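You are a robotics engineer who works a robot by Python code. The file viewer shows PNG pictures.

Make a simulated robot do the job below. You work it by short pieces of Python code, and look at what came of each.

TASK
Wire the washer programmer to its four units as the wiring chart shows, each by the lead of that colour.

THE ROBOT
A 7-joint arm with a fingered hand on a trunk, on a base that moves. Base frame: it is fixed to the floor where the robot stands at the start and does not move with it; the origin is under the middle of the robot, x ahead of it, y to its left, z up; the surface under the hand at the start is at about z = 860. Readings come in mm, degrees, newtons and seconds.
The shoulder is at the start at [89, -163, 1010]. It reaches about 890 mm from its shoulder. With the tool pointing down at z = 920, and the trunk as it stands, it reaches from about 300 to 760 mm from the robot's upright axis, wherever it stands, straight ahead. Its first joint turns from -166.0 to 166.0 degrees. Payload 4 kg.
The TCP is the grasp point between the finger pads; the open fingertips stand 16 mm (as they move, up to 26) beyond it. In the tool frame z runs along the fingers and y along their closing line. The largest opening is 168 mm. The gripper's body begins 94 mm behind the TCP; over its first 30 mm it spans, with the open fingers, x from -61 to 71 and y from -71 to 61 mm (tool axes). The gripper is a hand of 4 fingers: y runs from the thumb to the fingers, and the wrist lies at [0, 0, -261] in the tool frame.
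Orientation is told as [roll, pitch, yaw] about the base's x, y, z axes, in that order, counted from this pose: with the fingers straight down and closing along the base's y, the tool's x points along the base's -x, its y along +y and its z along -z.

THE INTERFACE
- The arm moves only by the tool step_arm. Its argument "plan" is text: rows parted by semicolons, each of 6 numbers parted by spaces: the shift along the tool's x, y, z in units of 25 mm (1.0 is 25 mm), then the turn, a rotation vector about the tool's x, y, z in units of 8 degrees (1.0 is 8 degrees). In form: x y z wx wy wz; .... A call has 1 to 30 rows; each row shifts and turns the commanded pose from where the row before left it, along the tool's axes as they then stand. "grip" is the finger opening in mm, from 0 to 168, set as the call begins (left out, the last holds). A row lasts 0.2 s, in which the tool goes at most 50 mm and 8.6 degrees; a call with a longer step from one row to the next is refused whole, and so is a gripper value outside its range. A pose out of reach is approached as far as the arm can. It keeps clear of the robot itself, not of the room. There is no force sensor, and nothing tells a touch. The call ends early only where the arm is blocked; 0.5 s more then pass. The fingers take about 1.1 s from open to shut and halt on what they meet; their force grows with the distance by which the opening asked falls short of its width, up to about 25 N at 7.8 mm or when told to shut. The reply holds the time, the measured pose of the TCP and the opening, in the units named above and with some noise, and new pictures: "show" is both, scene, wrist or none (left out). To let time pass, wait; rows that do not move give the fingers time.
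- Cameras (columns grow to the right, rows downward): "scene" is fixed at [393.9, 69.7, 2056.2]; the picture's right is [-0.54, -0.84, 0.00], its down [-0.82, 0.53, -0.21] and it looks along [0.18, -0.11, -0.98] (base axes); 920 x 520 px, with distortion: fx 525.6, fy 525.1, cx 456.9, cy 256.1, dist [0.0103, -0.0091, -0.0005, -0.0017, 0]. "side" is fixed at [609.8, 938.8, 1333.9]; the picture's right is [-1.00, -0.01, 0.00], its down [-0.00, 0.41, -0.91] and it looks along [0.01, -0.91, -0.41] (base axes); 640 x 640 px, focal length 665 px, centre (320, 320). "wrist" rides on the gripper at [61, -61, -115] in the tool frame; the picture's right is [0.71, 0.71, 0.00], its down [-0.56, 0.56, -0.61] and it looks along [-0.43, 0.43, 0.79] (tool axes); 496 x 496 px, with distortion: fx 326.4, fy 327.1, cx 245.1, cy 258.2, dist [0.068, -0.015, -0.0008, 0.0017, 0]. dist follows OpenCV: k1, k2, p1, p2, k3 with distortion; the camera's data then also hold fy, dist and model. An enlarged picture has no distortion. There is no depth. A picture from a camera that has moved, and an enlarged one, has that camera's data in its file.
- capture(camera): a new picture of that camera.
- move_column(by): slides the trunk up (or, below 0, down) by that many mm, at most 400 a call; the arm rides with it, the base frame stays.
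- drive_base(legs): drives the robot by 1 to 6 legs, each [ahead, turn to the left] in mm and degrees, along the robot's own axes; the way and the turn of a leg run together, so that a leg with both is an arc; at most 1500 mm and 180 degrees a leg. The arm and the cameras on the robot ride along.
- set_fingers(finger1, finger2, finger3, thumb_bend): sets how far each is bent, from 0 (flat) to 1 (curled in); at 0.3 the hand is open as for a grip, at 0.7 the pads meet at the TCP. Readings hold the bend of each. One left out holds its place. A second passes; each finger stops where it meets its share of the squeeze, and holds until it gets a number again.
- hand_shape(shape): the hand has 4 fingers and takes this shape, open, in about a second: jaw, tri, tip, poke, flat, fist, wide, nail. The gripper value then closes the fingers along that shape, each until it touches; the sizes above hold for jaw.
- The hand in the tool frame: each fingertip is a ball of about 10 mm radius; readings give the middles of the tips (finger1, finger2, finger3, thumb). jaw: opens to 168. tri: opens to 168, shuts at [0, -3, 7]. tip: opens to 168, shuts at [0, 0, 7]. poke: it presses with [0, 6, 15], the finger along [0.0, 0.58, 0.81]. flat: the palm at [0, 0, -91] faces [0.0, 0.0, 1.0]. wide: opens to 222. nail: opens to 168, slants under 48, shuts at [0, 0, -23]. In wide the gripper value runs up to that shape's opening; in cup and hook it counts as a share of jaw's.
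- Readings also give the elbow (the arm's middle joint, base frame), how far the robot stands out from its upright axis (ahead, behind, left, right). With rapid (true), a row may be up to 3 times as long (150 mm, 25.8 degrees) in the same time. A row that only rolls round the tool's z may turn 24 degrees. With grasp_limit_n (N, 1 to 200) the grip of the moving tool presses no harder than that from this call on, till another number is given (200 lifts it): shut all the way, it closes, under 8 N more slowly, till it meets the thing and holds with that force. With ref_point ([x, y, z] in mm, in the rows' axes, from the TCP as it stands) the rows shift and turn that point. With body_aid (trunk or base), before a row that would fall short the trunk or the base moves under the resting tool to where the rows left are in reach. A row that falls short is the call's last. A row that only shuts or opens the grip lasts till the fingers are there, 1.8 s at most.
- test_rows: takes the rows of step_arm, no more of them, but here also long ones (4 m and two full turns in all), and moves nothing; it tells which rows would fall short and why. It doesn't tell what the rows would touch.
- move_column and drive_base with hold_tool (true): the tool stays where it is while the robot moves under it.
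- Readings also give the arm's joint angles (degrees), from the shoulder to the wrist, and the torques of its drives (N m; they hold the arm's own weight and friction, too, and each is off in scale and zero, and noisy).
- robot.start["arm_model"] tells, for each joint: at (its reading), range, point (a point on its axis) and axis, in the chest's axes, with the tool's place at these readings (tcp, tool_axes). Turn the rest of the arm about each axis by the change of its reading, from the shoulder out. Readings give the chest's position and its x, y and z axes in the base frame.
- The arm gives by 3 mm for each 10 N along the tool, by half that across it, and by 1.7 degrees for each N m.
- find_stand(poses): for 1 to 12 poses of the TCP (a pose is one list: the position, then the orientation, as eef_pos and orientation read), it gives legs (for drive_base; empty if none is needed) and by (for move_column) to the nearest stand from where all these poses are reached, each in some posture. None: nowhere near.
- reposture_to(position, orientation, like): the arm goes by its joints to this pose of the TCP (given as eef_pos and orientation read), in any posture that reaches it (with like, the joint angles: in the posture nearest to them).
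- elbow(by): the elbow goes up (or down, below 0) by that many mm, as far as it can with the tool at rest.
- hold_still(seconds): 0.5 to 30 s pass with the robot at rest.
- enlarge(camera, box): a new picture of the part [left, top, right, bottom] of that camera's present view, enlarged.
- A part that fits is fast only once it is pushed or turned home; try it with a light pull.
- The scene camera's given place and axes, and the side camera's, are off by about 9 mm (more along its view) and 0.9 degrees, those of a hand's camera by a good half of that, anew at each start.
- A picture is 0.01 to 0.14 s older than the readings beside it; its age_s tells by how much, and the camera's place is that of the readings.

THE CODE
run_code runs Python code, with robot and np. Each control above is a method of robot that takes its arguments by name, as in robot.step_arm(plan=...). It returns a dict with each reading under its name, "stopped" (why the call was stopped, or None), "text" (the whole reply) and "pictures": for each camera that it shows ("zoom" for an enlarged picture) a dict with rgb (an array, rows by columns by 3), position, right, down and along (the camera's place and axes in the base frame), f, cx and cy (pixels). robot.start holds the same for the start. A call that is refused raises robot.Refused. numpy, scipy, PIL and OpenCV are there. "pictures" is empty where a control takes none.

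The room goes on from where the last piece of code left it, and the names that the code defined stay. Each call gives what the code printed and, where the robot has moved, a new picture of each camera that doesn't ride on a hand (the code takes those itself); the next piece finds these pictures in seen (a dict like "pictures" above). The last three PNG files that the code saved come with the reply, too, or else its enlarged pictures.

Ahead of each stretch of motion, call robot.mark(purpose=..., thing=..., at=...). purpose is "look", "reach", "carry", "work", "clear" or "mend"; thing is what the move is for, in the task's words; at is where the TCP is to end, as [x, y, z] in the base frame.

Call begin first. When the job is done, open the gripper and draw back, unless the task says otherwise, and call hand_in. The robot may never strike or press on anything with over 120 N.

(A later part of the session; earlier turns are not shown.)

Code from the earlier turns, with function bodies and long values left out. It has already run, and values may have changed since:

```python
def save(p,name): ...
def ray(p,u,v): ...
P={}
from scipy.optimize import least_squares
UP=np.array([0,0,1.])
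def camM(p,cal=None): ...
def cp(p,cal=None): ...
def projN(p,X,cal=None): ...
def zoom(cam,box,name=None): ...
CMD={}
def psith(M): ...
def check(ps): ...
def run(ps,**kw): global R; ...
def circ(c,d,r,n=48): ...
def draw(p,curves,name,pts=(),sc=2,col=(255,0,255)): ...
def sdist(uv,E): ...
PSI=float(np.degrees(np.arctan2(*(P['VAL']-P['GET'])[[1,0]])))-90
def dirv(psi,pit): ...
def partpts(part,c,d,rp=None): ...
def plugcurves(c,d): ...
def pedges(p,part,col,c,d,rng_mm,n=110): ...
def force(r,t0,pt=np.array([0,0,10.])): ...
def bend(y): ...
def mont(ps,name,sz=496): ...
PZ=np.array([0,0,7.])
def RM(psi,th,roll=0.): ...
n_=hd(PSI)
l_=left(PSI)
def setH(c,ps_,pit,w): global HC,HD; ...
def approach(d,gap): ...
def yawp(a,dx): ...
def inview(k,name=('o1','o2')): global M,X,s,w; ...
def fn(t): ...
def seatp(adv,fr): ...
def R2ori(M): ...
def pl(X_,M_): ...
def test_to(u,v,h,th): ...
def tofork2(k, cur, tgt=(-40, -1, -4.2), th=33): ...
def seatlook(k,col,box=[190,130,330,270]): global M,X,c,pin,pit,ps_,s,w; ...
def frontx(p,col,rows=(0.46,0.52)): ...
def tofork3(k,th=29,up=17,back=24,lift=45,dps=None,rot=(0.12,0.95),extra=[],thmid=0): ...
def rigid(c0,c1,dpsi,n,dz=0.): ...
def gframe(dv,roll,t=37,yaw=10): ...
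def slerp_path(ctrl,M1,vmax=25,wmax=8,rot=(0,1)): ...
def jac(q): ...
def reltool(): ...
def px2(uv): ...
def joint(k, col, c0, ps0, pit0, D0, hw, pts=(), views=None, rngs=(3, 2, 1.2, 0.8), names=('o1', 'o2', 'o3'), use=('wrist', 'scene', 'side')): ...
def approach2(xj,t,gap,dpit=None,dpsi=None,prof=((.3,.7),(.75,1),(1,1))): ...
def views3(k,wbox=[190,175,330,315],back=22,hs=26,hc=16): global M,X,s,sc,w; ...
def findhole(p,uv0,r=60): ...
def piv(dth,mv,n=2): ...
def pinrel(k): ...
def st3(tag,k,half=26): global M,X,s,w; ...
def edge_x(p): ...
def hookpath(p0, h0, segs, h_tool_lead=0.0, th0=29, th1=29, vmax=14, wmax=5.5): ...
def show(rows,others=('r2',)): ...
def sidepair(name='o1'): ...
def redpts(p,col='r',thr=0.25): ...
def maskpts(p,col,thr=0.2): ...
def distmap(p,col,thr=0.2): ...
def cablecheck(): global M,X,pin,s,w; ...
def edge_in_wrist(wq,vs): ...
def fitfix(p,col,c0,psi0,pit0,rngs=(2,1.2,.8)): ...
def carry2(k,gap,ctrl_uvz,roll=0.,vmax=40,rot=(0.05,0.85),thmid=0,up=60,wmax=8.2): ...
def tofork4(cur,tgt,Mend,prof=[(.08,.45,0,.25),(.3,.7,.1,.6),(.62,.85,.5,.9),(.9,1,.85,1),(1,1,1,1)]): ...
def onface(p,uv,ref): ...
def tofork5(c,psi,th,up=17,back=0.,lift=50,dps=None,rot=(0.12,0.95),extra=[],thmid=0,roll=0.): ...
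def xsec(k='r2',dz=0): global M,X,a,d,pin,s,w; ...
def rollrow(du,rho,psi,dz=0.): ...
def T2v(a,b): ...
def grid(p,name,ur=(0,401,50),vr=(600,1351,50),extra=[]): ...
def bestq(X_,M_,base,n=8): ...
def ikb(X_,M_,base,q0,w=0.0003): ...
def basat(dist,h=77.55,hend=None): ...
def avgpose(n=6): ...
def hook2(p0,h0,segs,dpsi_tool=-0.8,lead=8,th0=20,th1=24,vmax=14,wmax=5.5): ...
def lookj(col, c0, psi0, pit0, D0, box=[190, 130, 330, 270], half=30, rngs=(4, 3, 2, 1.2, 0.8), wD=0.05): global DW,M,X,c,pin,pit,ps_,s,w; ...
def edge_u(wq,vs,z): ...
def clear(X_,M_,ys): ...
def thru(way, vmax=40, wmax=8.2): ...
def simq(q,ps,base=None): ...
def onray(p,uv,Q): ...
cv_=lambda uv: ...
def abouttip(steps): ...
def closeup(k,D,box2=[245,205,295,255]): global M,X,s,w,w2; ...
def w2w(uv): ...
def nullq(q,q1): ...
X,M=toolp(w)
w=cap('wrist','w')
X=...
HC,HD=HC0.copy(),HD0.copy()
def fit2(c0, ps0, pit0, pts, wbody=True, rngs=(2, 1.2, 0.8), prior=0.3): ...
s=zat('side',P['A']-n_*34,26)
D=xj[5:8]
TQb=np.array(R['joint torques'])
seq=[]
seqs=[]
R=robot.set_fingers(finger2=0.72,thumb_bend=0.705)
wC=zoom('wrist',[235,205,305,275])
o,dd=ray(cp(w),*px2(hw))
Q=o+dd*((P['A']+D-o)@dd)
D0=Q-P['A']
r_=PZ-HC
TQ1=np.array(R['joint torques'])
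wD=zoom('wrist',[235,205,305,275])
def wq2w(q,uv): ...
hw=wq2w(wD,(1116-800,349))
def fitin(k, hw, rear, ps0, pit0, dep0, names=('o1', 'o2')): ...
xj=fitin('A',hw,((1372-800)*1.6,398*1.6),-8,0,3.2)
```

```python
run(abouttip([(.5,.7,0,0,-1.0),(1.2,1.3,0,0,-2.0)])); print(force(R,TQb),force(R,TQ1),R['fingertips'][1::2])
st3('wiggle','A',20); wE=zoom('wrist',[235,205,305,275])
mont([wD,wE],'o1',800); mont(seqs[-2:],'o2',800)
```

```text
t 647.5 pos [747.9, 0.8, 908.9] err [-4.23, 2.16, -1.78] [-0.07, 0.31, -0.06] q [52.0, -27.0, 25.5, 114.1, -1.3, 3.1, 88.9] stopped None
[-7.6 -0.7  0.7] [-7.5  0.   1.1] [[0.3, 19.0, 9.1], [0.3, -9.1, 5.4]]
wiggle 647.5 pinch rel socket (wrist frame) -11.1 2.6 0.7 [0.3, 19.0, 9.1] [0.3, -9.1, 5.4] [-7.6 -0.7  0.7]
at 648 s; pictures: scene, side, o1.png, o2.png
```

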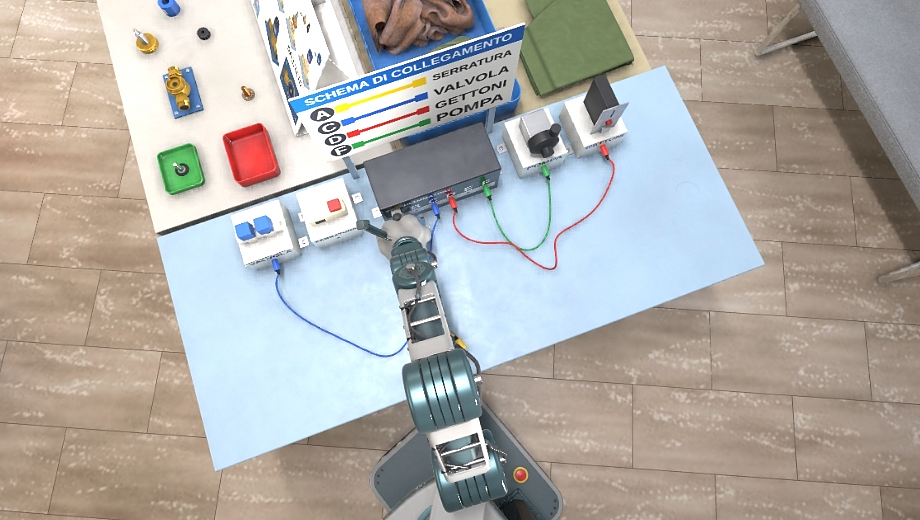

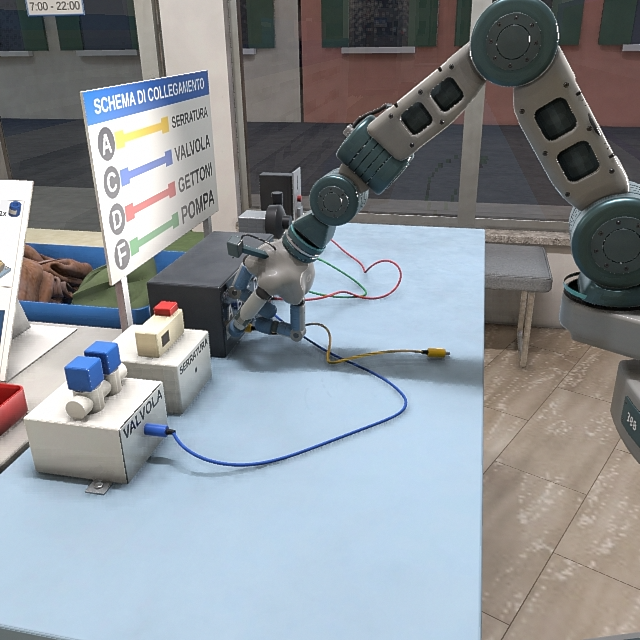

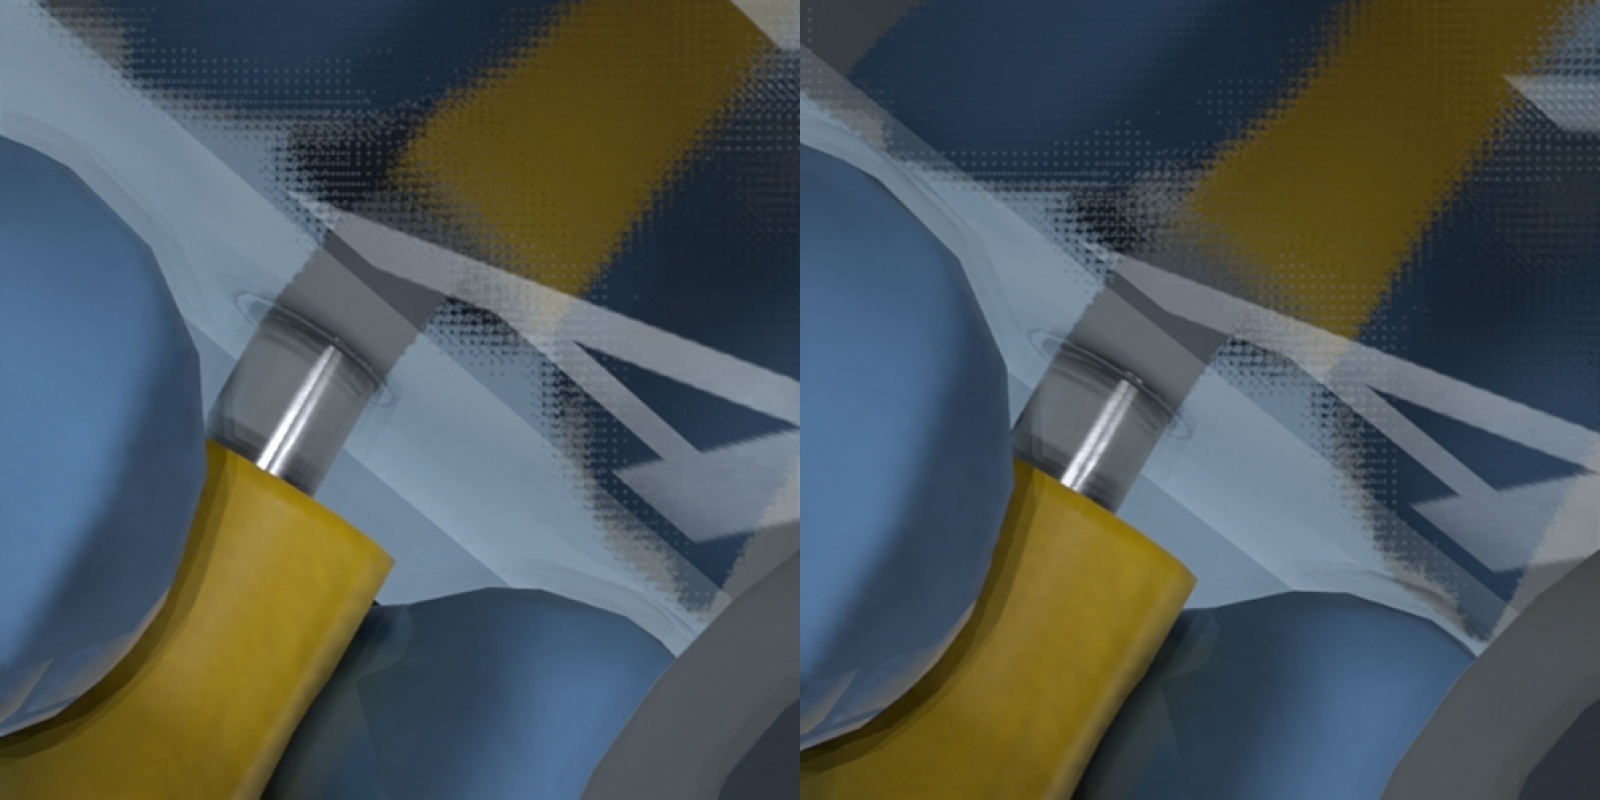

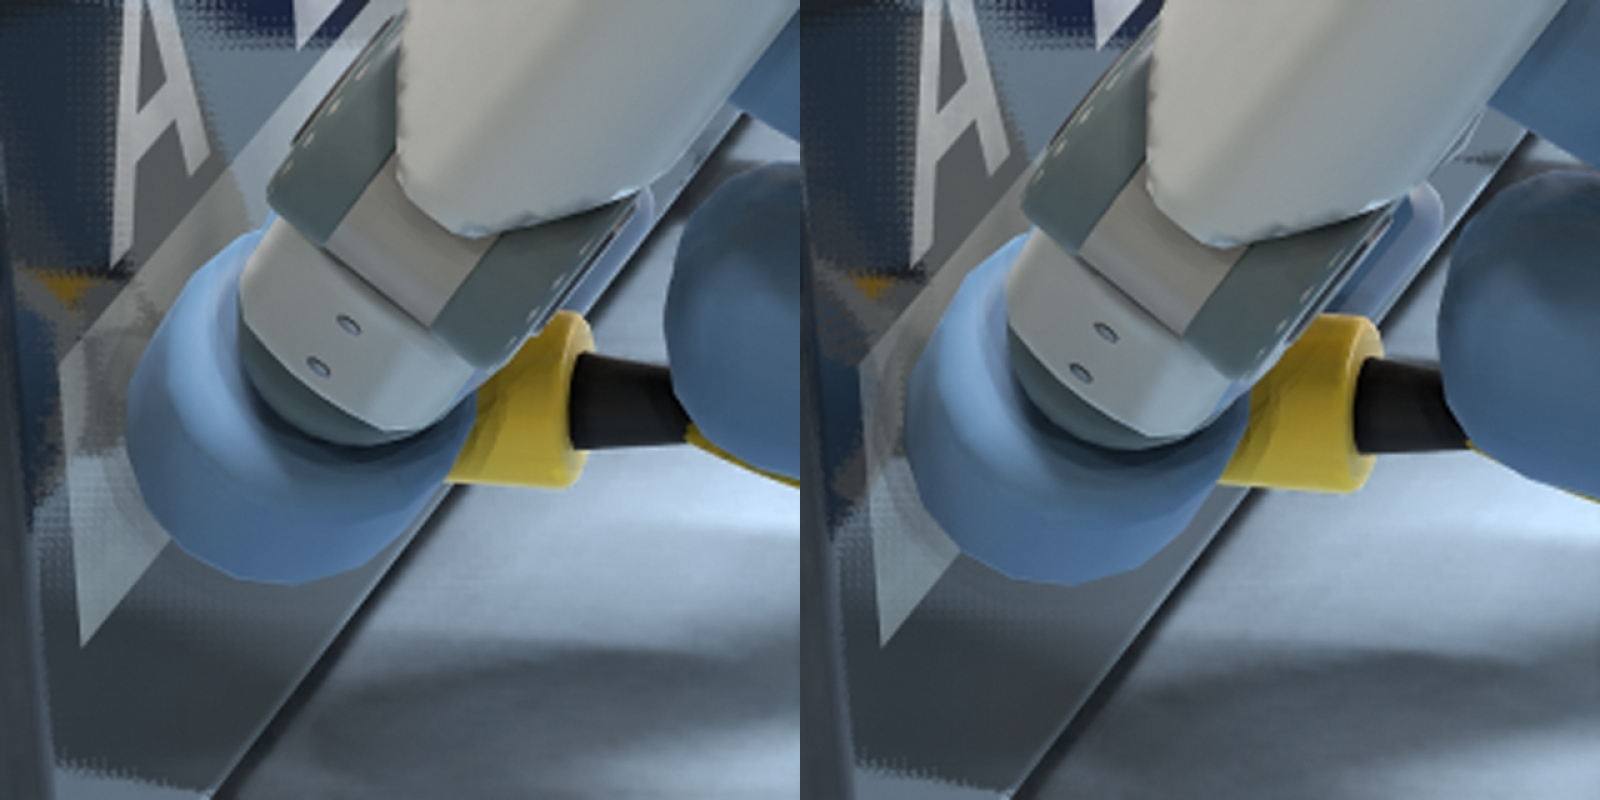

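```python
X0=CMD['X'].copy()
run([(X0-n_*1.2,CMD['M']),(X0-n_*2.3+l_*.3,CMD['M'])]); print(force(R,TQb))
R=robot.set_fingers(finger2=bend(24),thumb_bend=bend(15.5)); st3('open','A',20); TQb=np.array(R['joint torques'])
wF=zoom('wrist',[235,205,305,275]); mont([wE,wF],'o1',800); mont(seqs[-2:],'o2',800)
```

```text
t 648.2 pos [747.2, 1.7, 909.8] err [-2.75, 2.27, -0.88] [-0.14, 0.02, -0.16] q [52.0, -27.1, 25.2, 114.6, -1.1, 2.6, 88.9] stopped None
[-1.2 -1.7 -0.4]
open 649.3 pinch rel socket (wrist frame) -11.3 2.3 1.7 [-0.1, 23.2, 6.4] [0.1, -16.0, 7.1] [ 0.9 -0.2 -1.2]
at 649 s; pictures: scene, side, o1.png, o2.png
```

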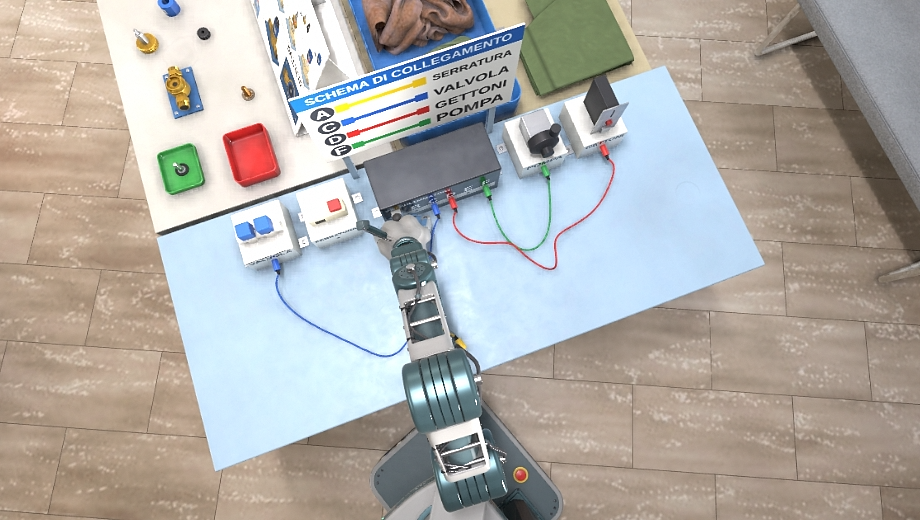

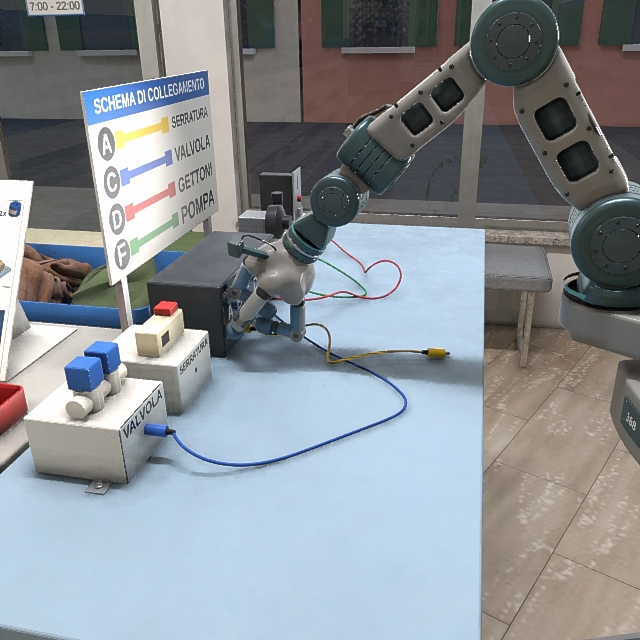

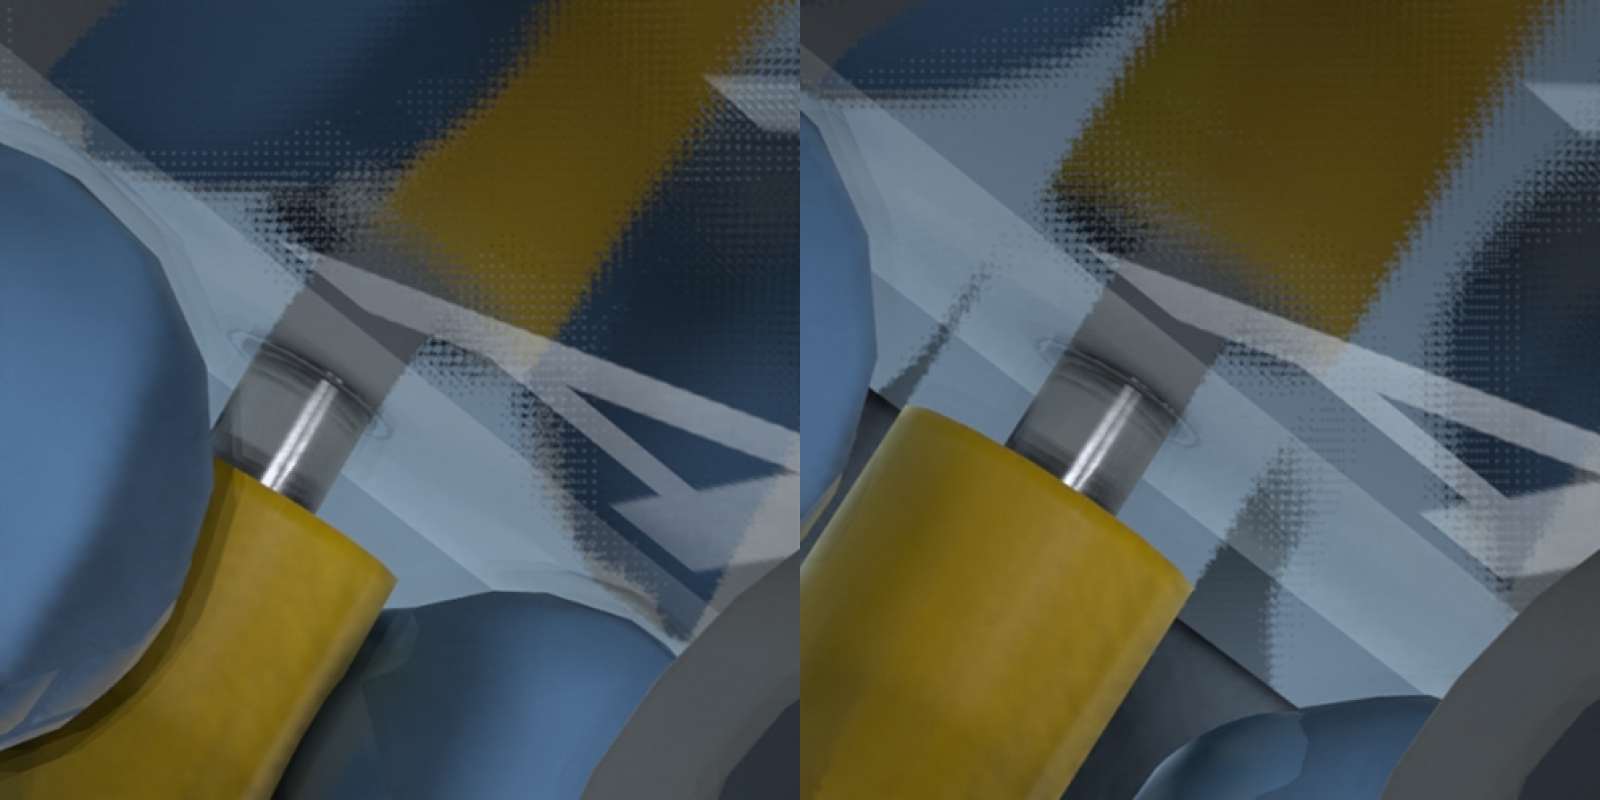

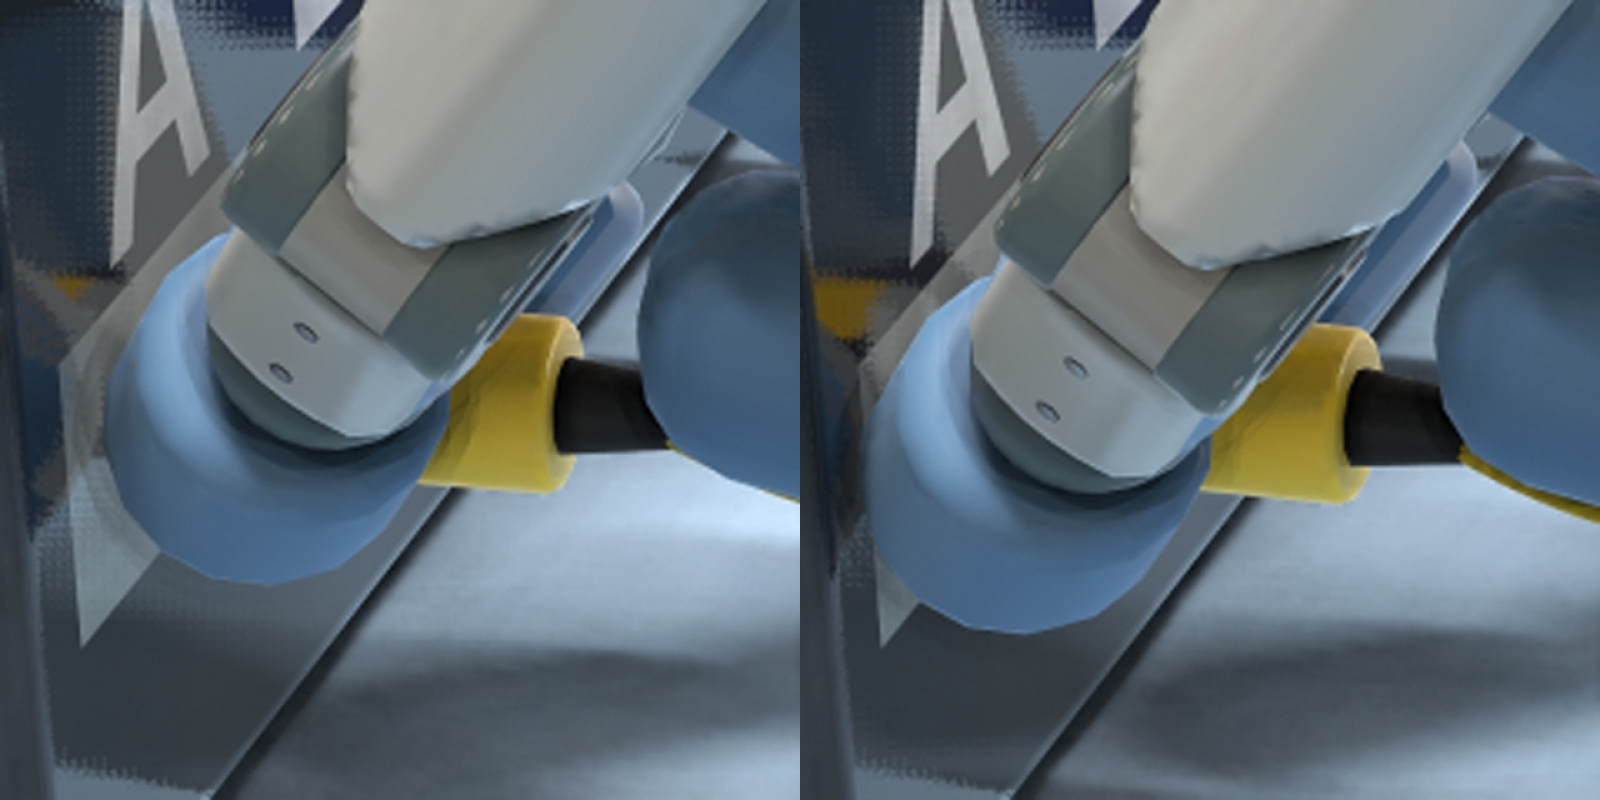

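```python
closeup('A',D); xj=fitin('A',wq2w(wF,(1117-800,389)),((1358-800)*1.6,415*1.6),-12,2,4.4,names=None); cur,rr=pinrel('A'); print(psith(CMD['M']),CMD['X']-X)
rows=tofork4(cur,(-39.3,0,-0.8),RM(PSI,34,0),prof=[(.08,.15,0,.25),(.3,.35,.1,.6),(.62,.6,.4,.9),(.9,1,.85,1),(1,1,1,1)])
print(check(rows).split('\n')[0])
robot.mark(purpose='work',thing='yellow plug: press home in socket A',at=rows[-1][0].round().tolist())
run(rows); TQb=np.array(R['joint torques'])
c=xj[:3].copy(); ps_=xj[3]; pit=xj[4]
r=seatlook('A','y')
```

```text
depth 4.36 psi -11.9 pit 1.7 D [ 0.8 -0.8 -0. ] res 0.05
pinch rel socket -12.2 2.9 1.7  rel rear centre 18.6 3.2 2.7
(np.float64(-14.655319356166219), np.float64(37.58109893847751)) [ 1.6  -0.46  0.23]
every row is in reach
t 650.6 pos [722.3, 6.2, 908.1] err [-0.88, 3.96, -0.32] [0.22, -0.15, -0.22] q [53.4, -27.3, 22.5, 117.2, -3.0, 6.4, 86.4] stopped None
edges [('wrist', 'body', 110), ('wrist', 'boot', 39), ('side', 'body', 67), ('side', 'boot', 0)] med res 0.055 rp 6.74
psi -11.0 pit 4.3 tip rel 4.5 0.2 0.8 pinch rel rear centre -7.4 1.8 0.9 [-0.2, 24.2, 6.7] [0.1, -16.0, 7.1]
at 651 s; pictures: scene, side, o1.png, o2.png
```

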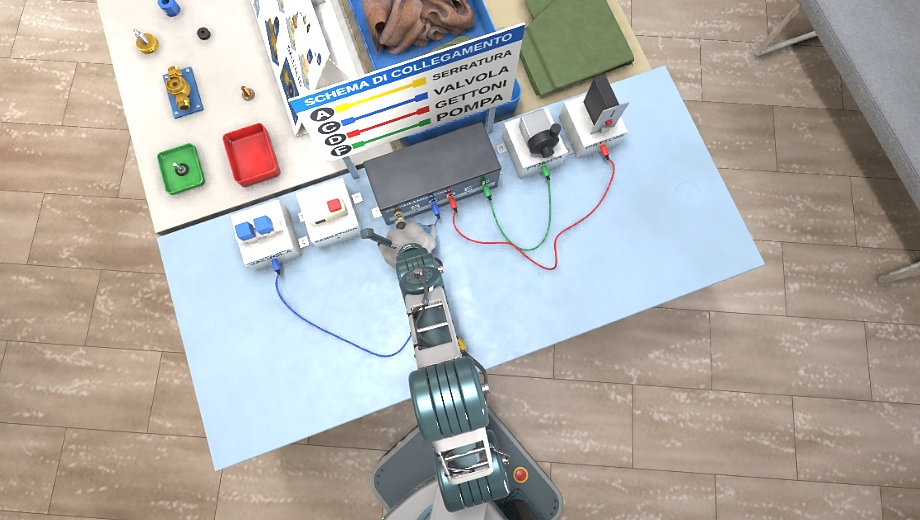

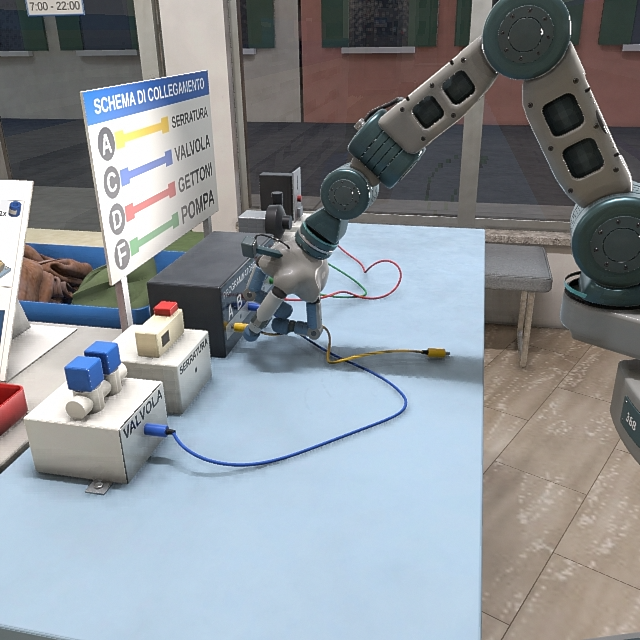

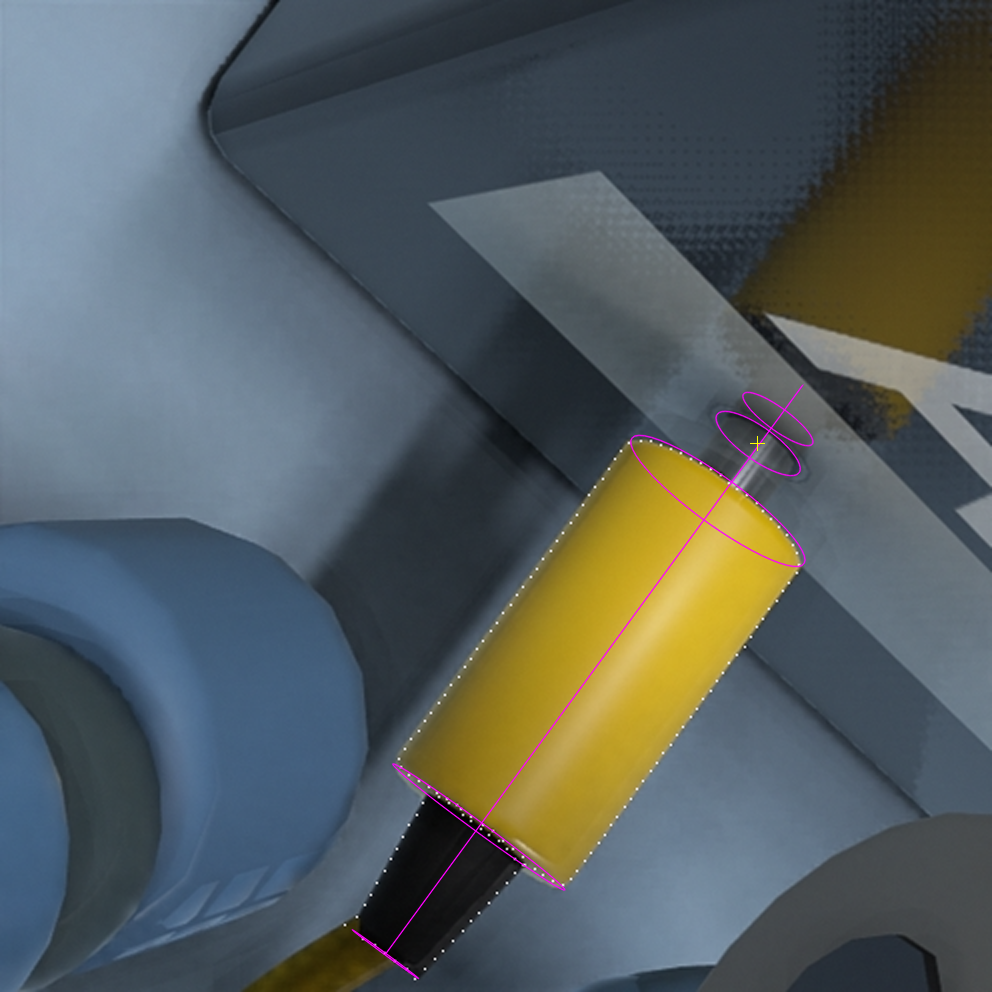

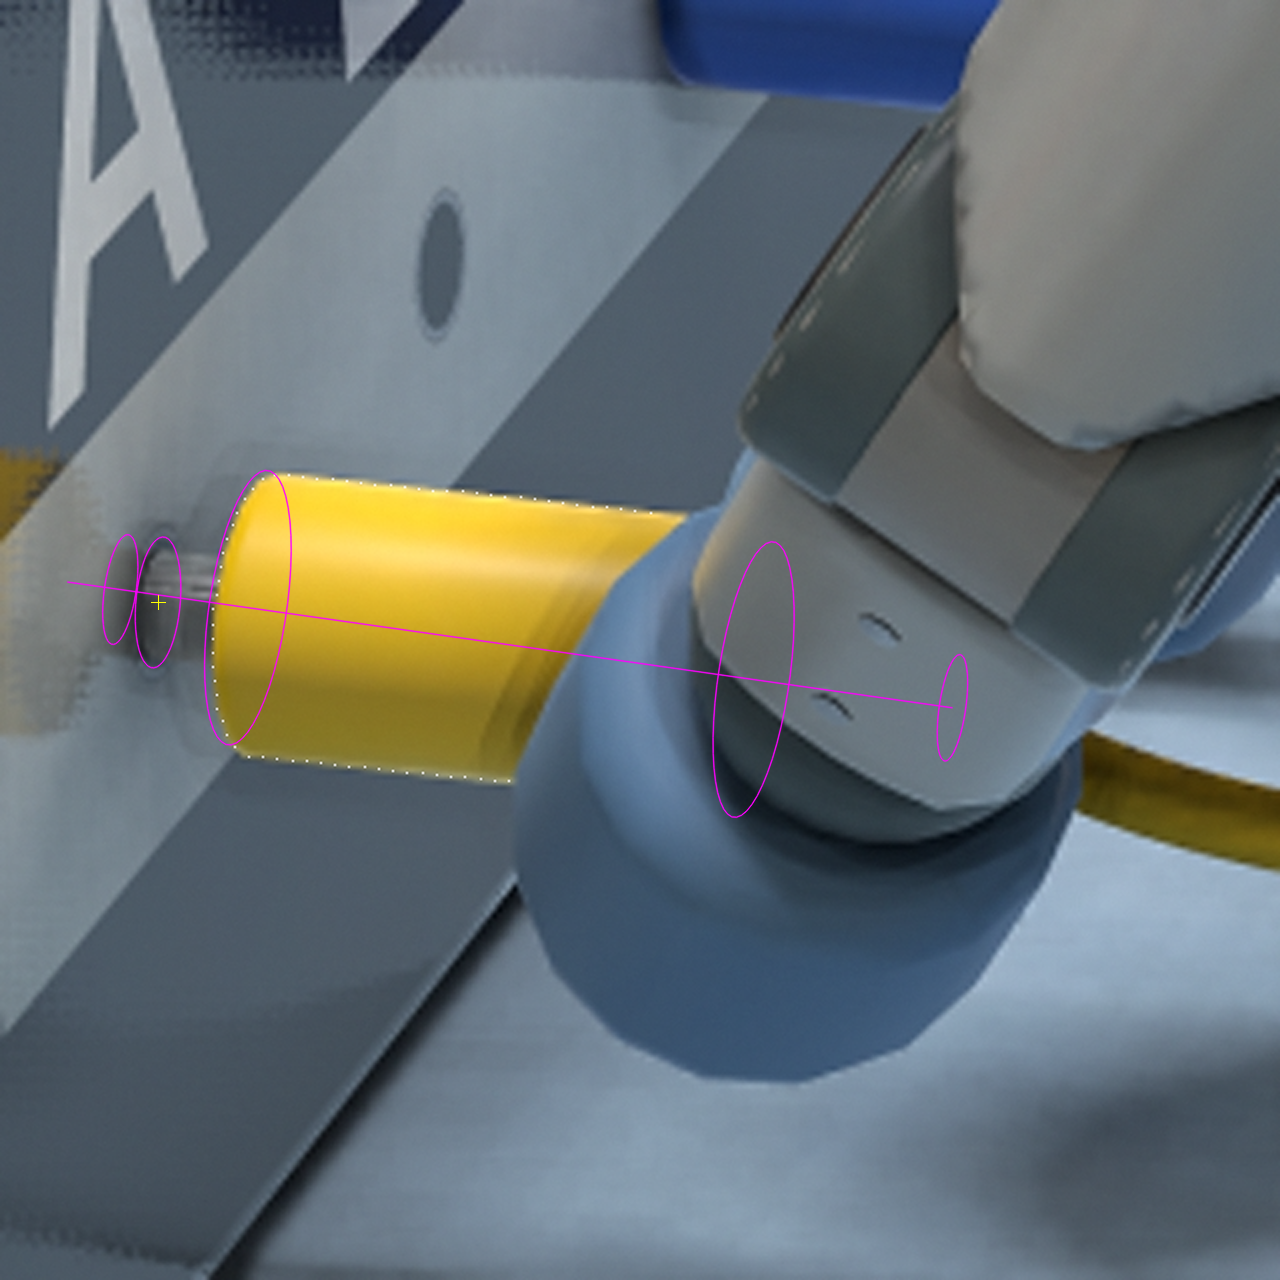

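```python
run([(CMD['X']-n_*1.0-l_*1.8-UP*.4,CMD['M'])])
seq=[];seqs=[]
R=robot.set_fingers(finger2=bend(10),thumb_bend=bend(10)); st3('closed','A',22)
mont(seqs[-1:],'o2',800); mont(seq[-1:],'o1',800)
```

```text
t 651.2 pos [720.0, 3.3, 906.8] err [-1.82, 2.61, -1.22] [0.22, -0.15, -0.22] q [53.6, -27.3, 22.3, 117.4, -3.1, 6.3, 86.2] stopped None
closed 652.3 pinch rel socket (wrist frame) -39.9 0.4 0.5 [0.4, 12.6, 8.0] [-0.2, -11.4, 6.7] [-0.  -0.1  0.3]
at 652 s; pictures: scene, side, o2.png, o1.png
```

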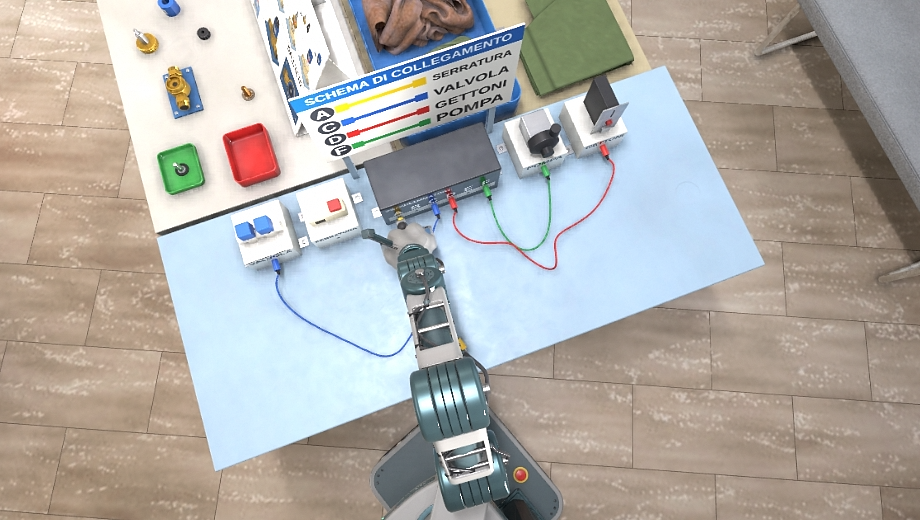

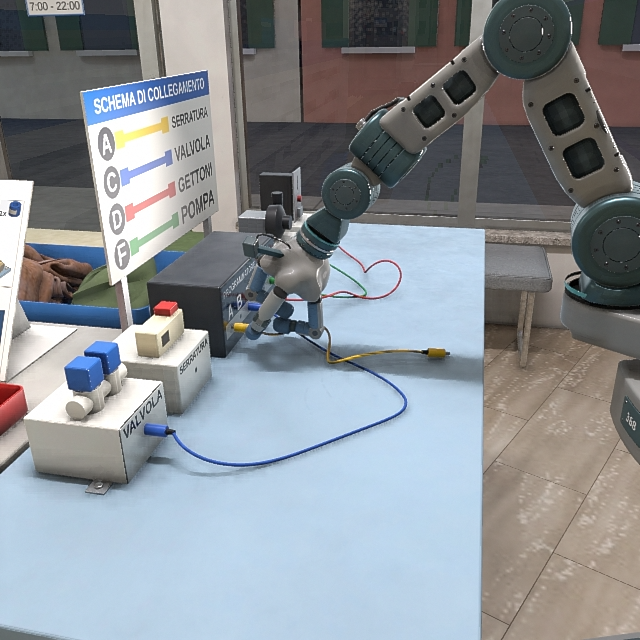

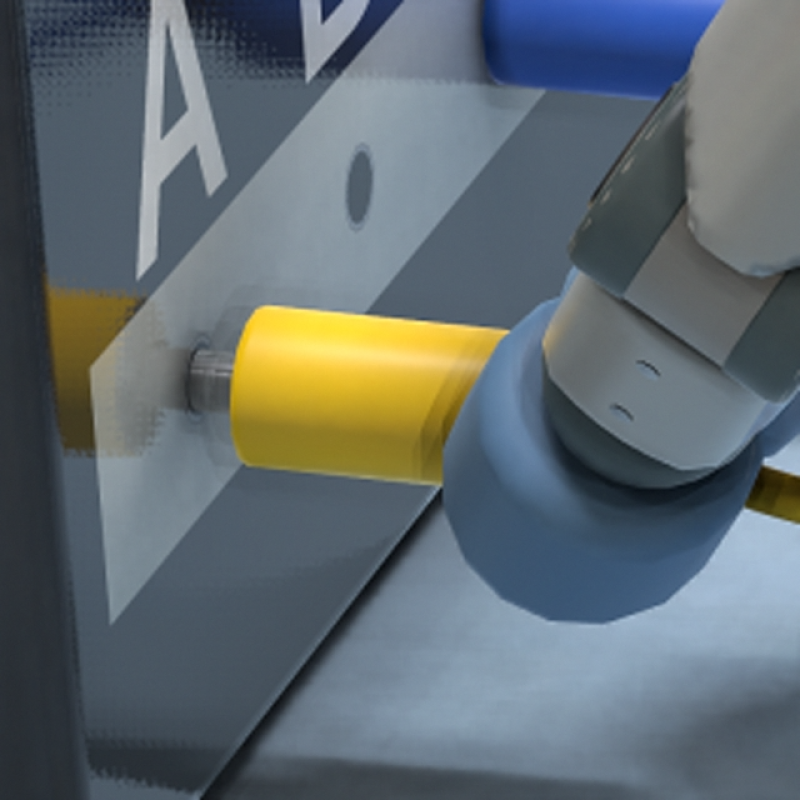

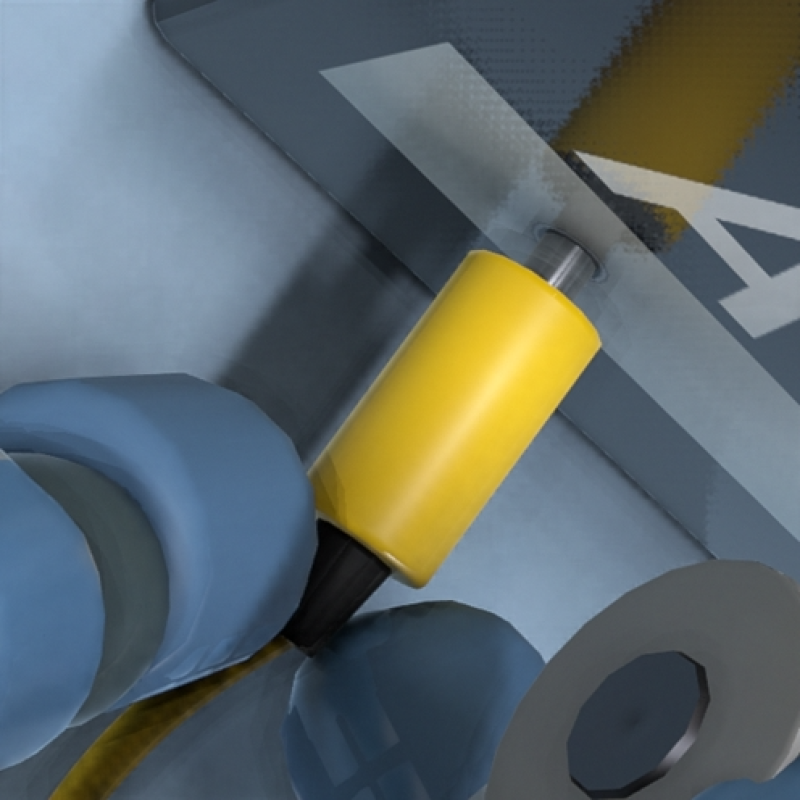

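```python
rows=[(CMD['X']+n_*a+UP*b,CMD['M']) for a,b in [(3.5,0.3),(7,0.7),(10,1.1),(12.5,1.3),(14.5,1.4)]]
run(rows); st3('pushed','A',22)
mont(seqs[-2:],'o2',800); mont(seq[-2:],'o1',800)
```

```text
t 653.7 pos [730.8, 2.2, 906.7] err [-5.18, 4.62, -2.72] [0.52, 0.4, -0.21] q [52.9, -26.3, 24.1, 114.4, -3.2, 8.1, 86.2] stopped None
pushed 653.7 pinch rel socket (wrist frame) -29.2 -0.5 -1.4 [0.4, 12.4, 5.9] [0.0, -11.3, 6.5] [-11.1   0.3   1.9]
at 654 s; pictures: scene, side, o2.png, o1.png
```

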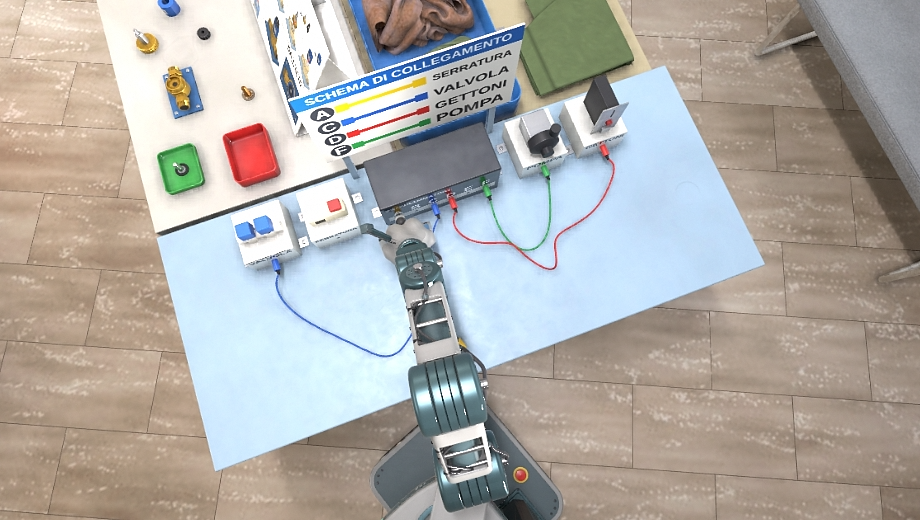

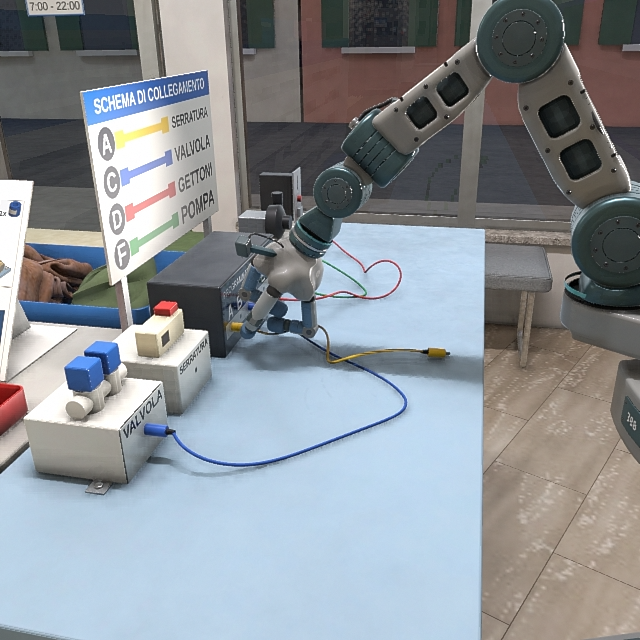

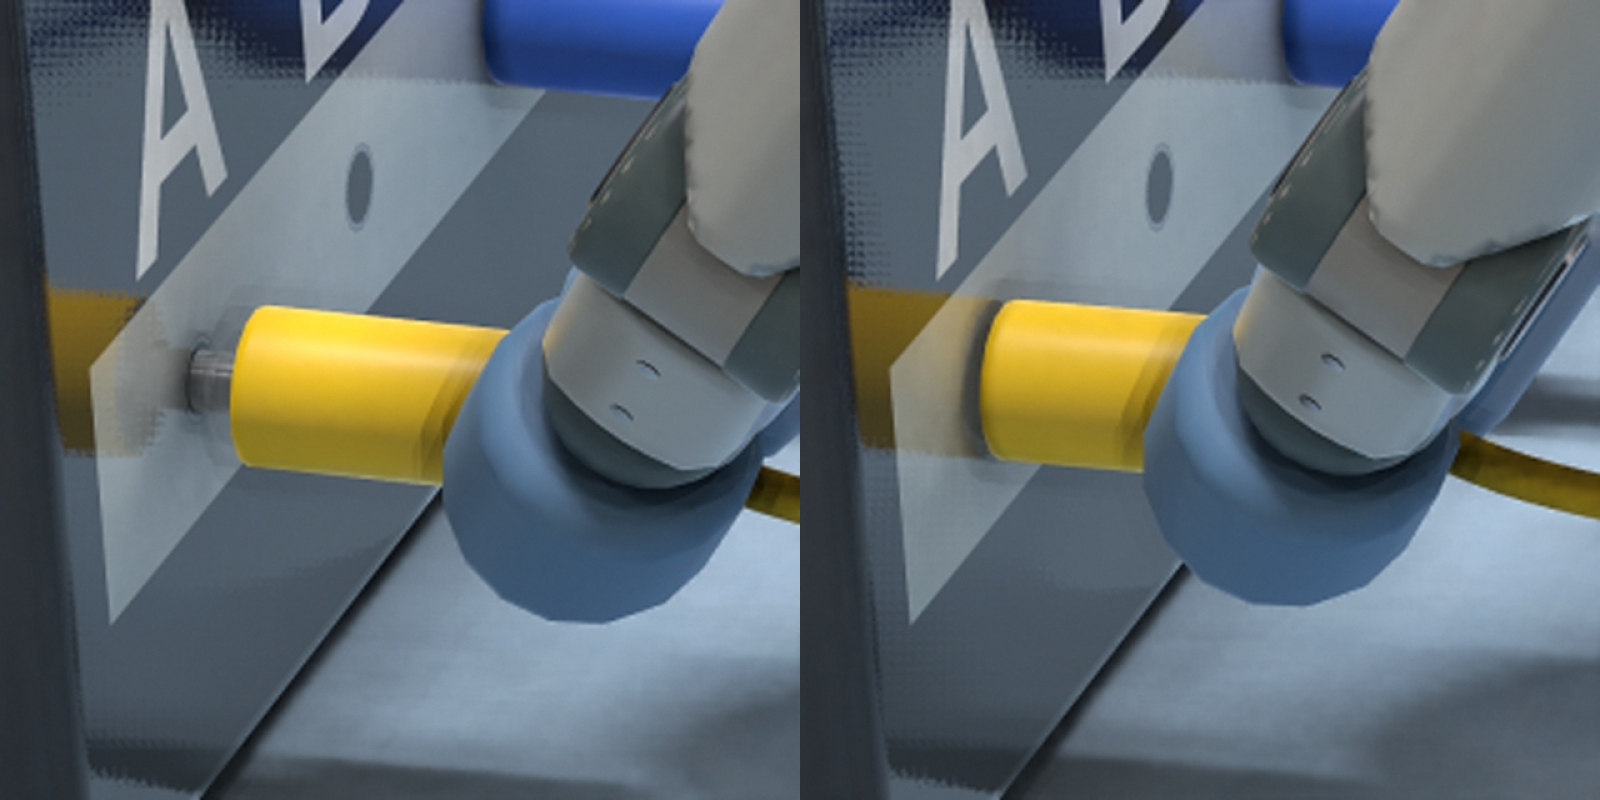

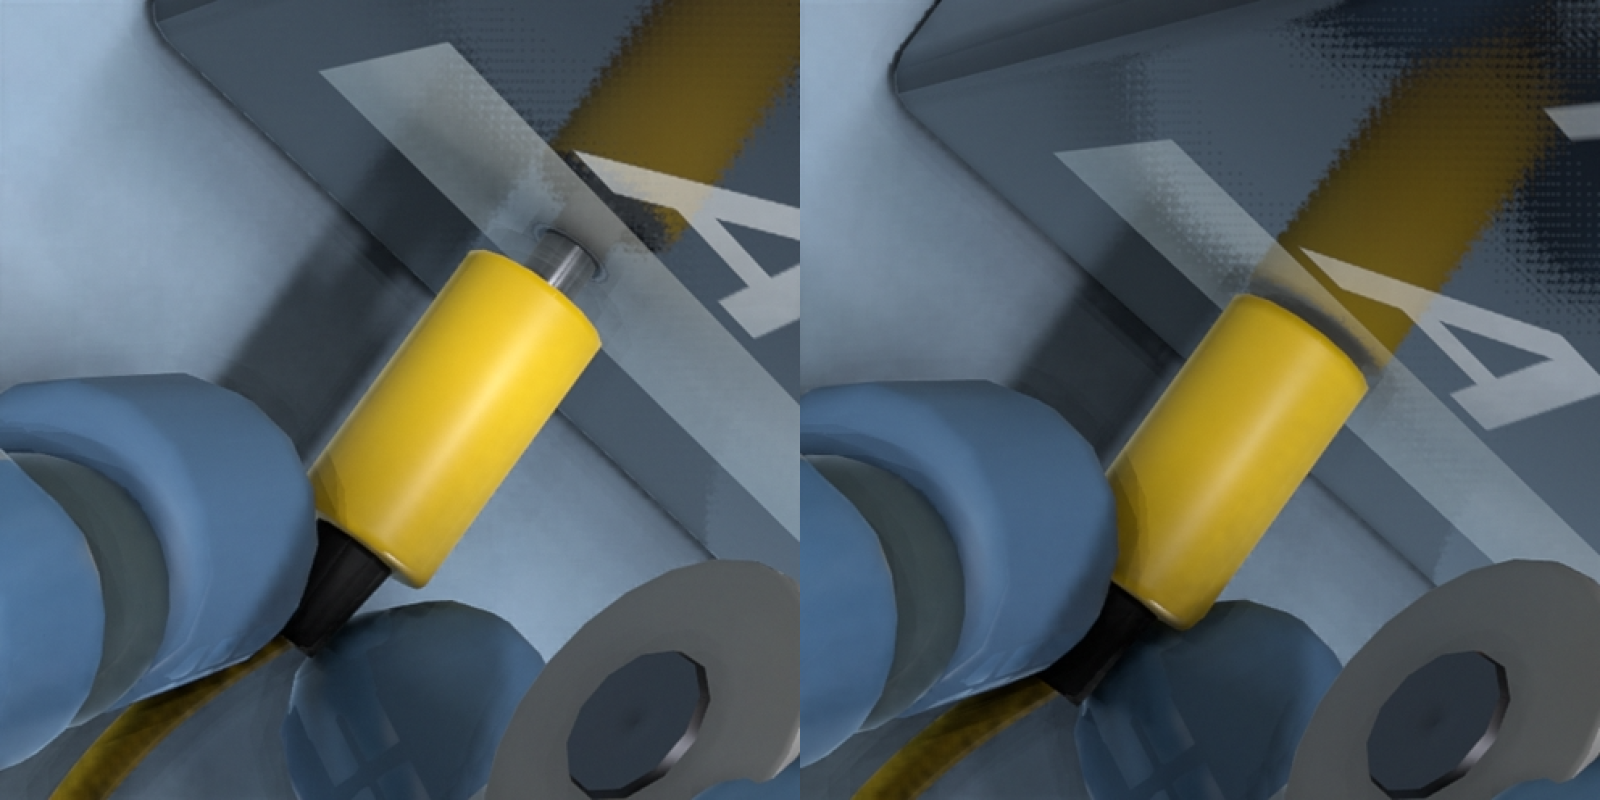

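```python
rows=[(CMD['X']+n_*a+UP*b,CMD['M']) for a,b in [(1.5,1.1),(3.0,2.2)]]
run(rows); st3('pushed2','A',22)
mont(seqs[-2:],'o2',800); mont(seq[-2:],'o1',800)
```

```text
t 654.3 pos [730.4, 0.7, 909.6] err [-8.51, 3.77, -2.02] [0.46, 0.51, -0.16] q [52.8, -26.2, 24.2, 113.8, -3.3, 8.8, 86.1] stopped None
pushed2 654.3 pinch rel socket (wrist frame) -28.1 -1.7 0.9 [0.4, 12.4, 5.9] [0.0, -11.3, 6.5] [-17.1   0.9   3.1]
at 654 s; pictures: scene, side, o2.png, o1.png
```

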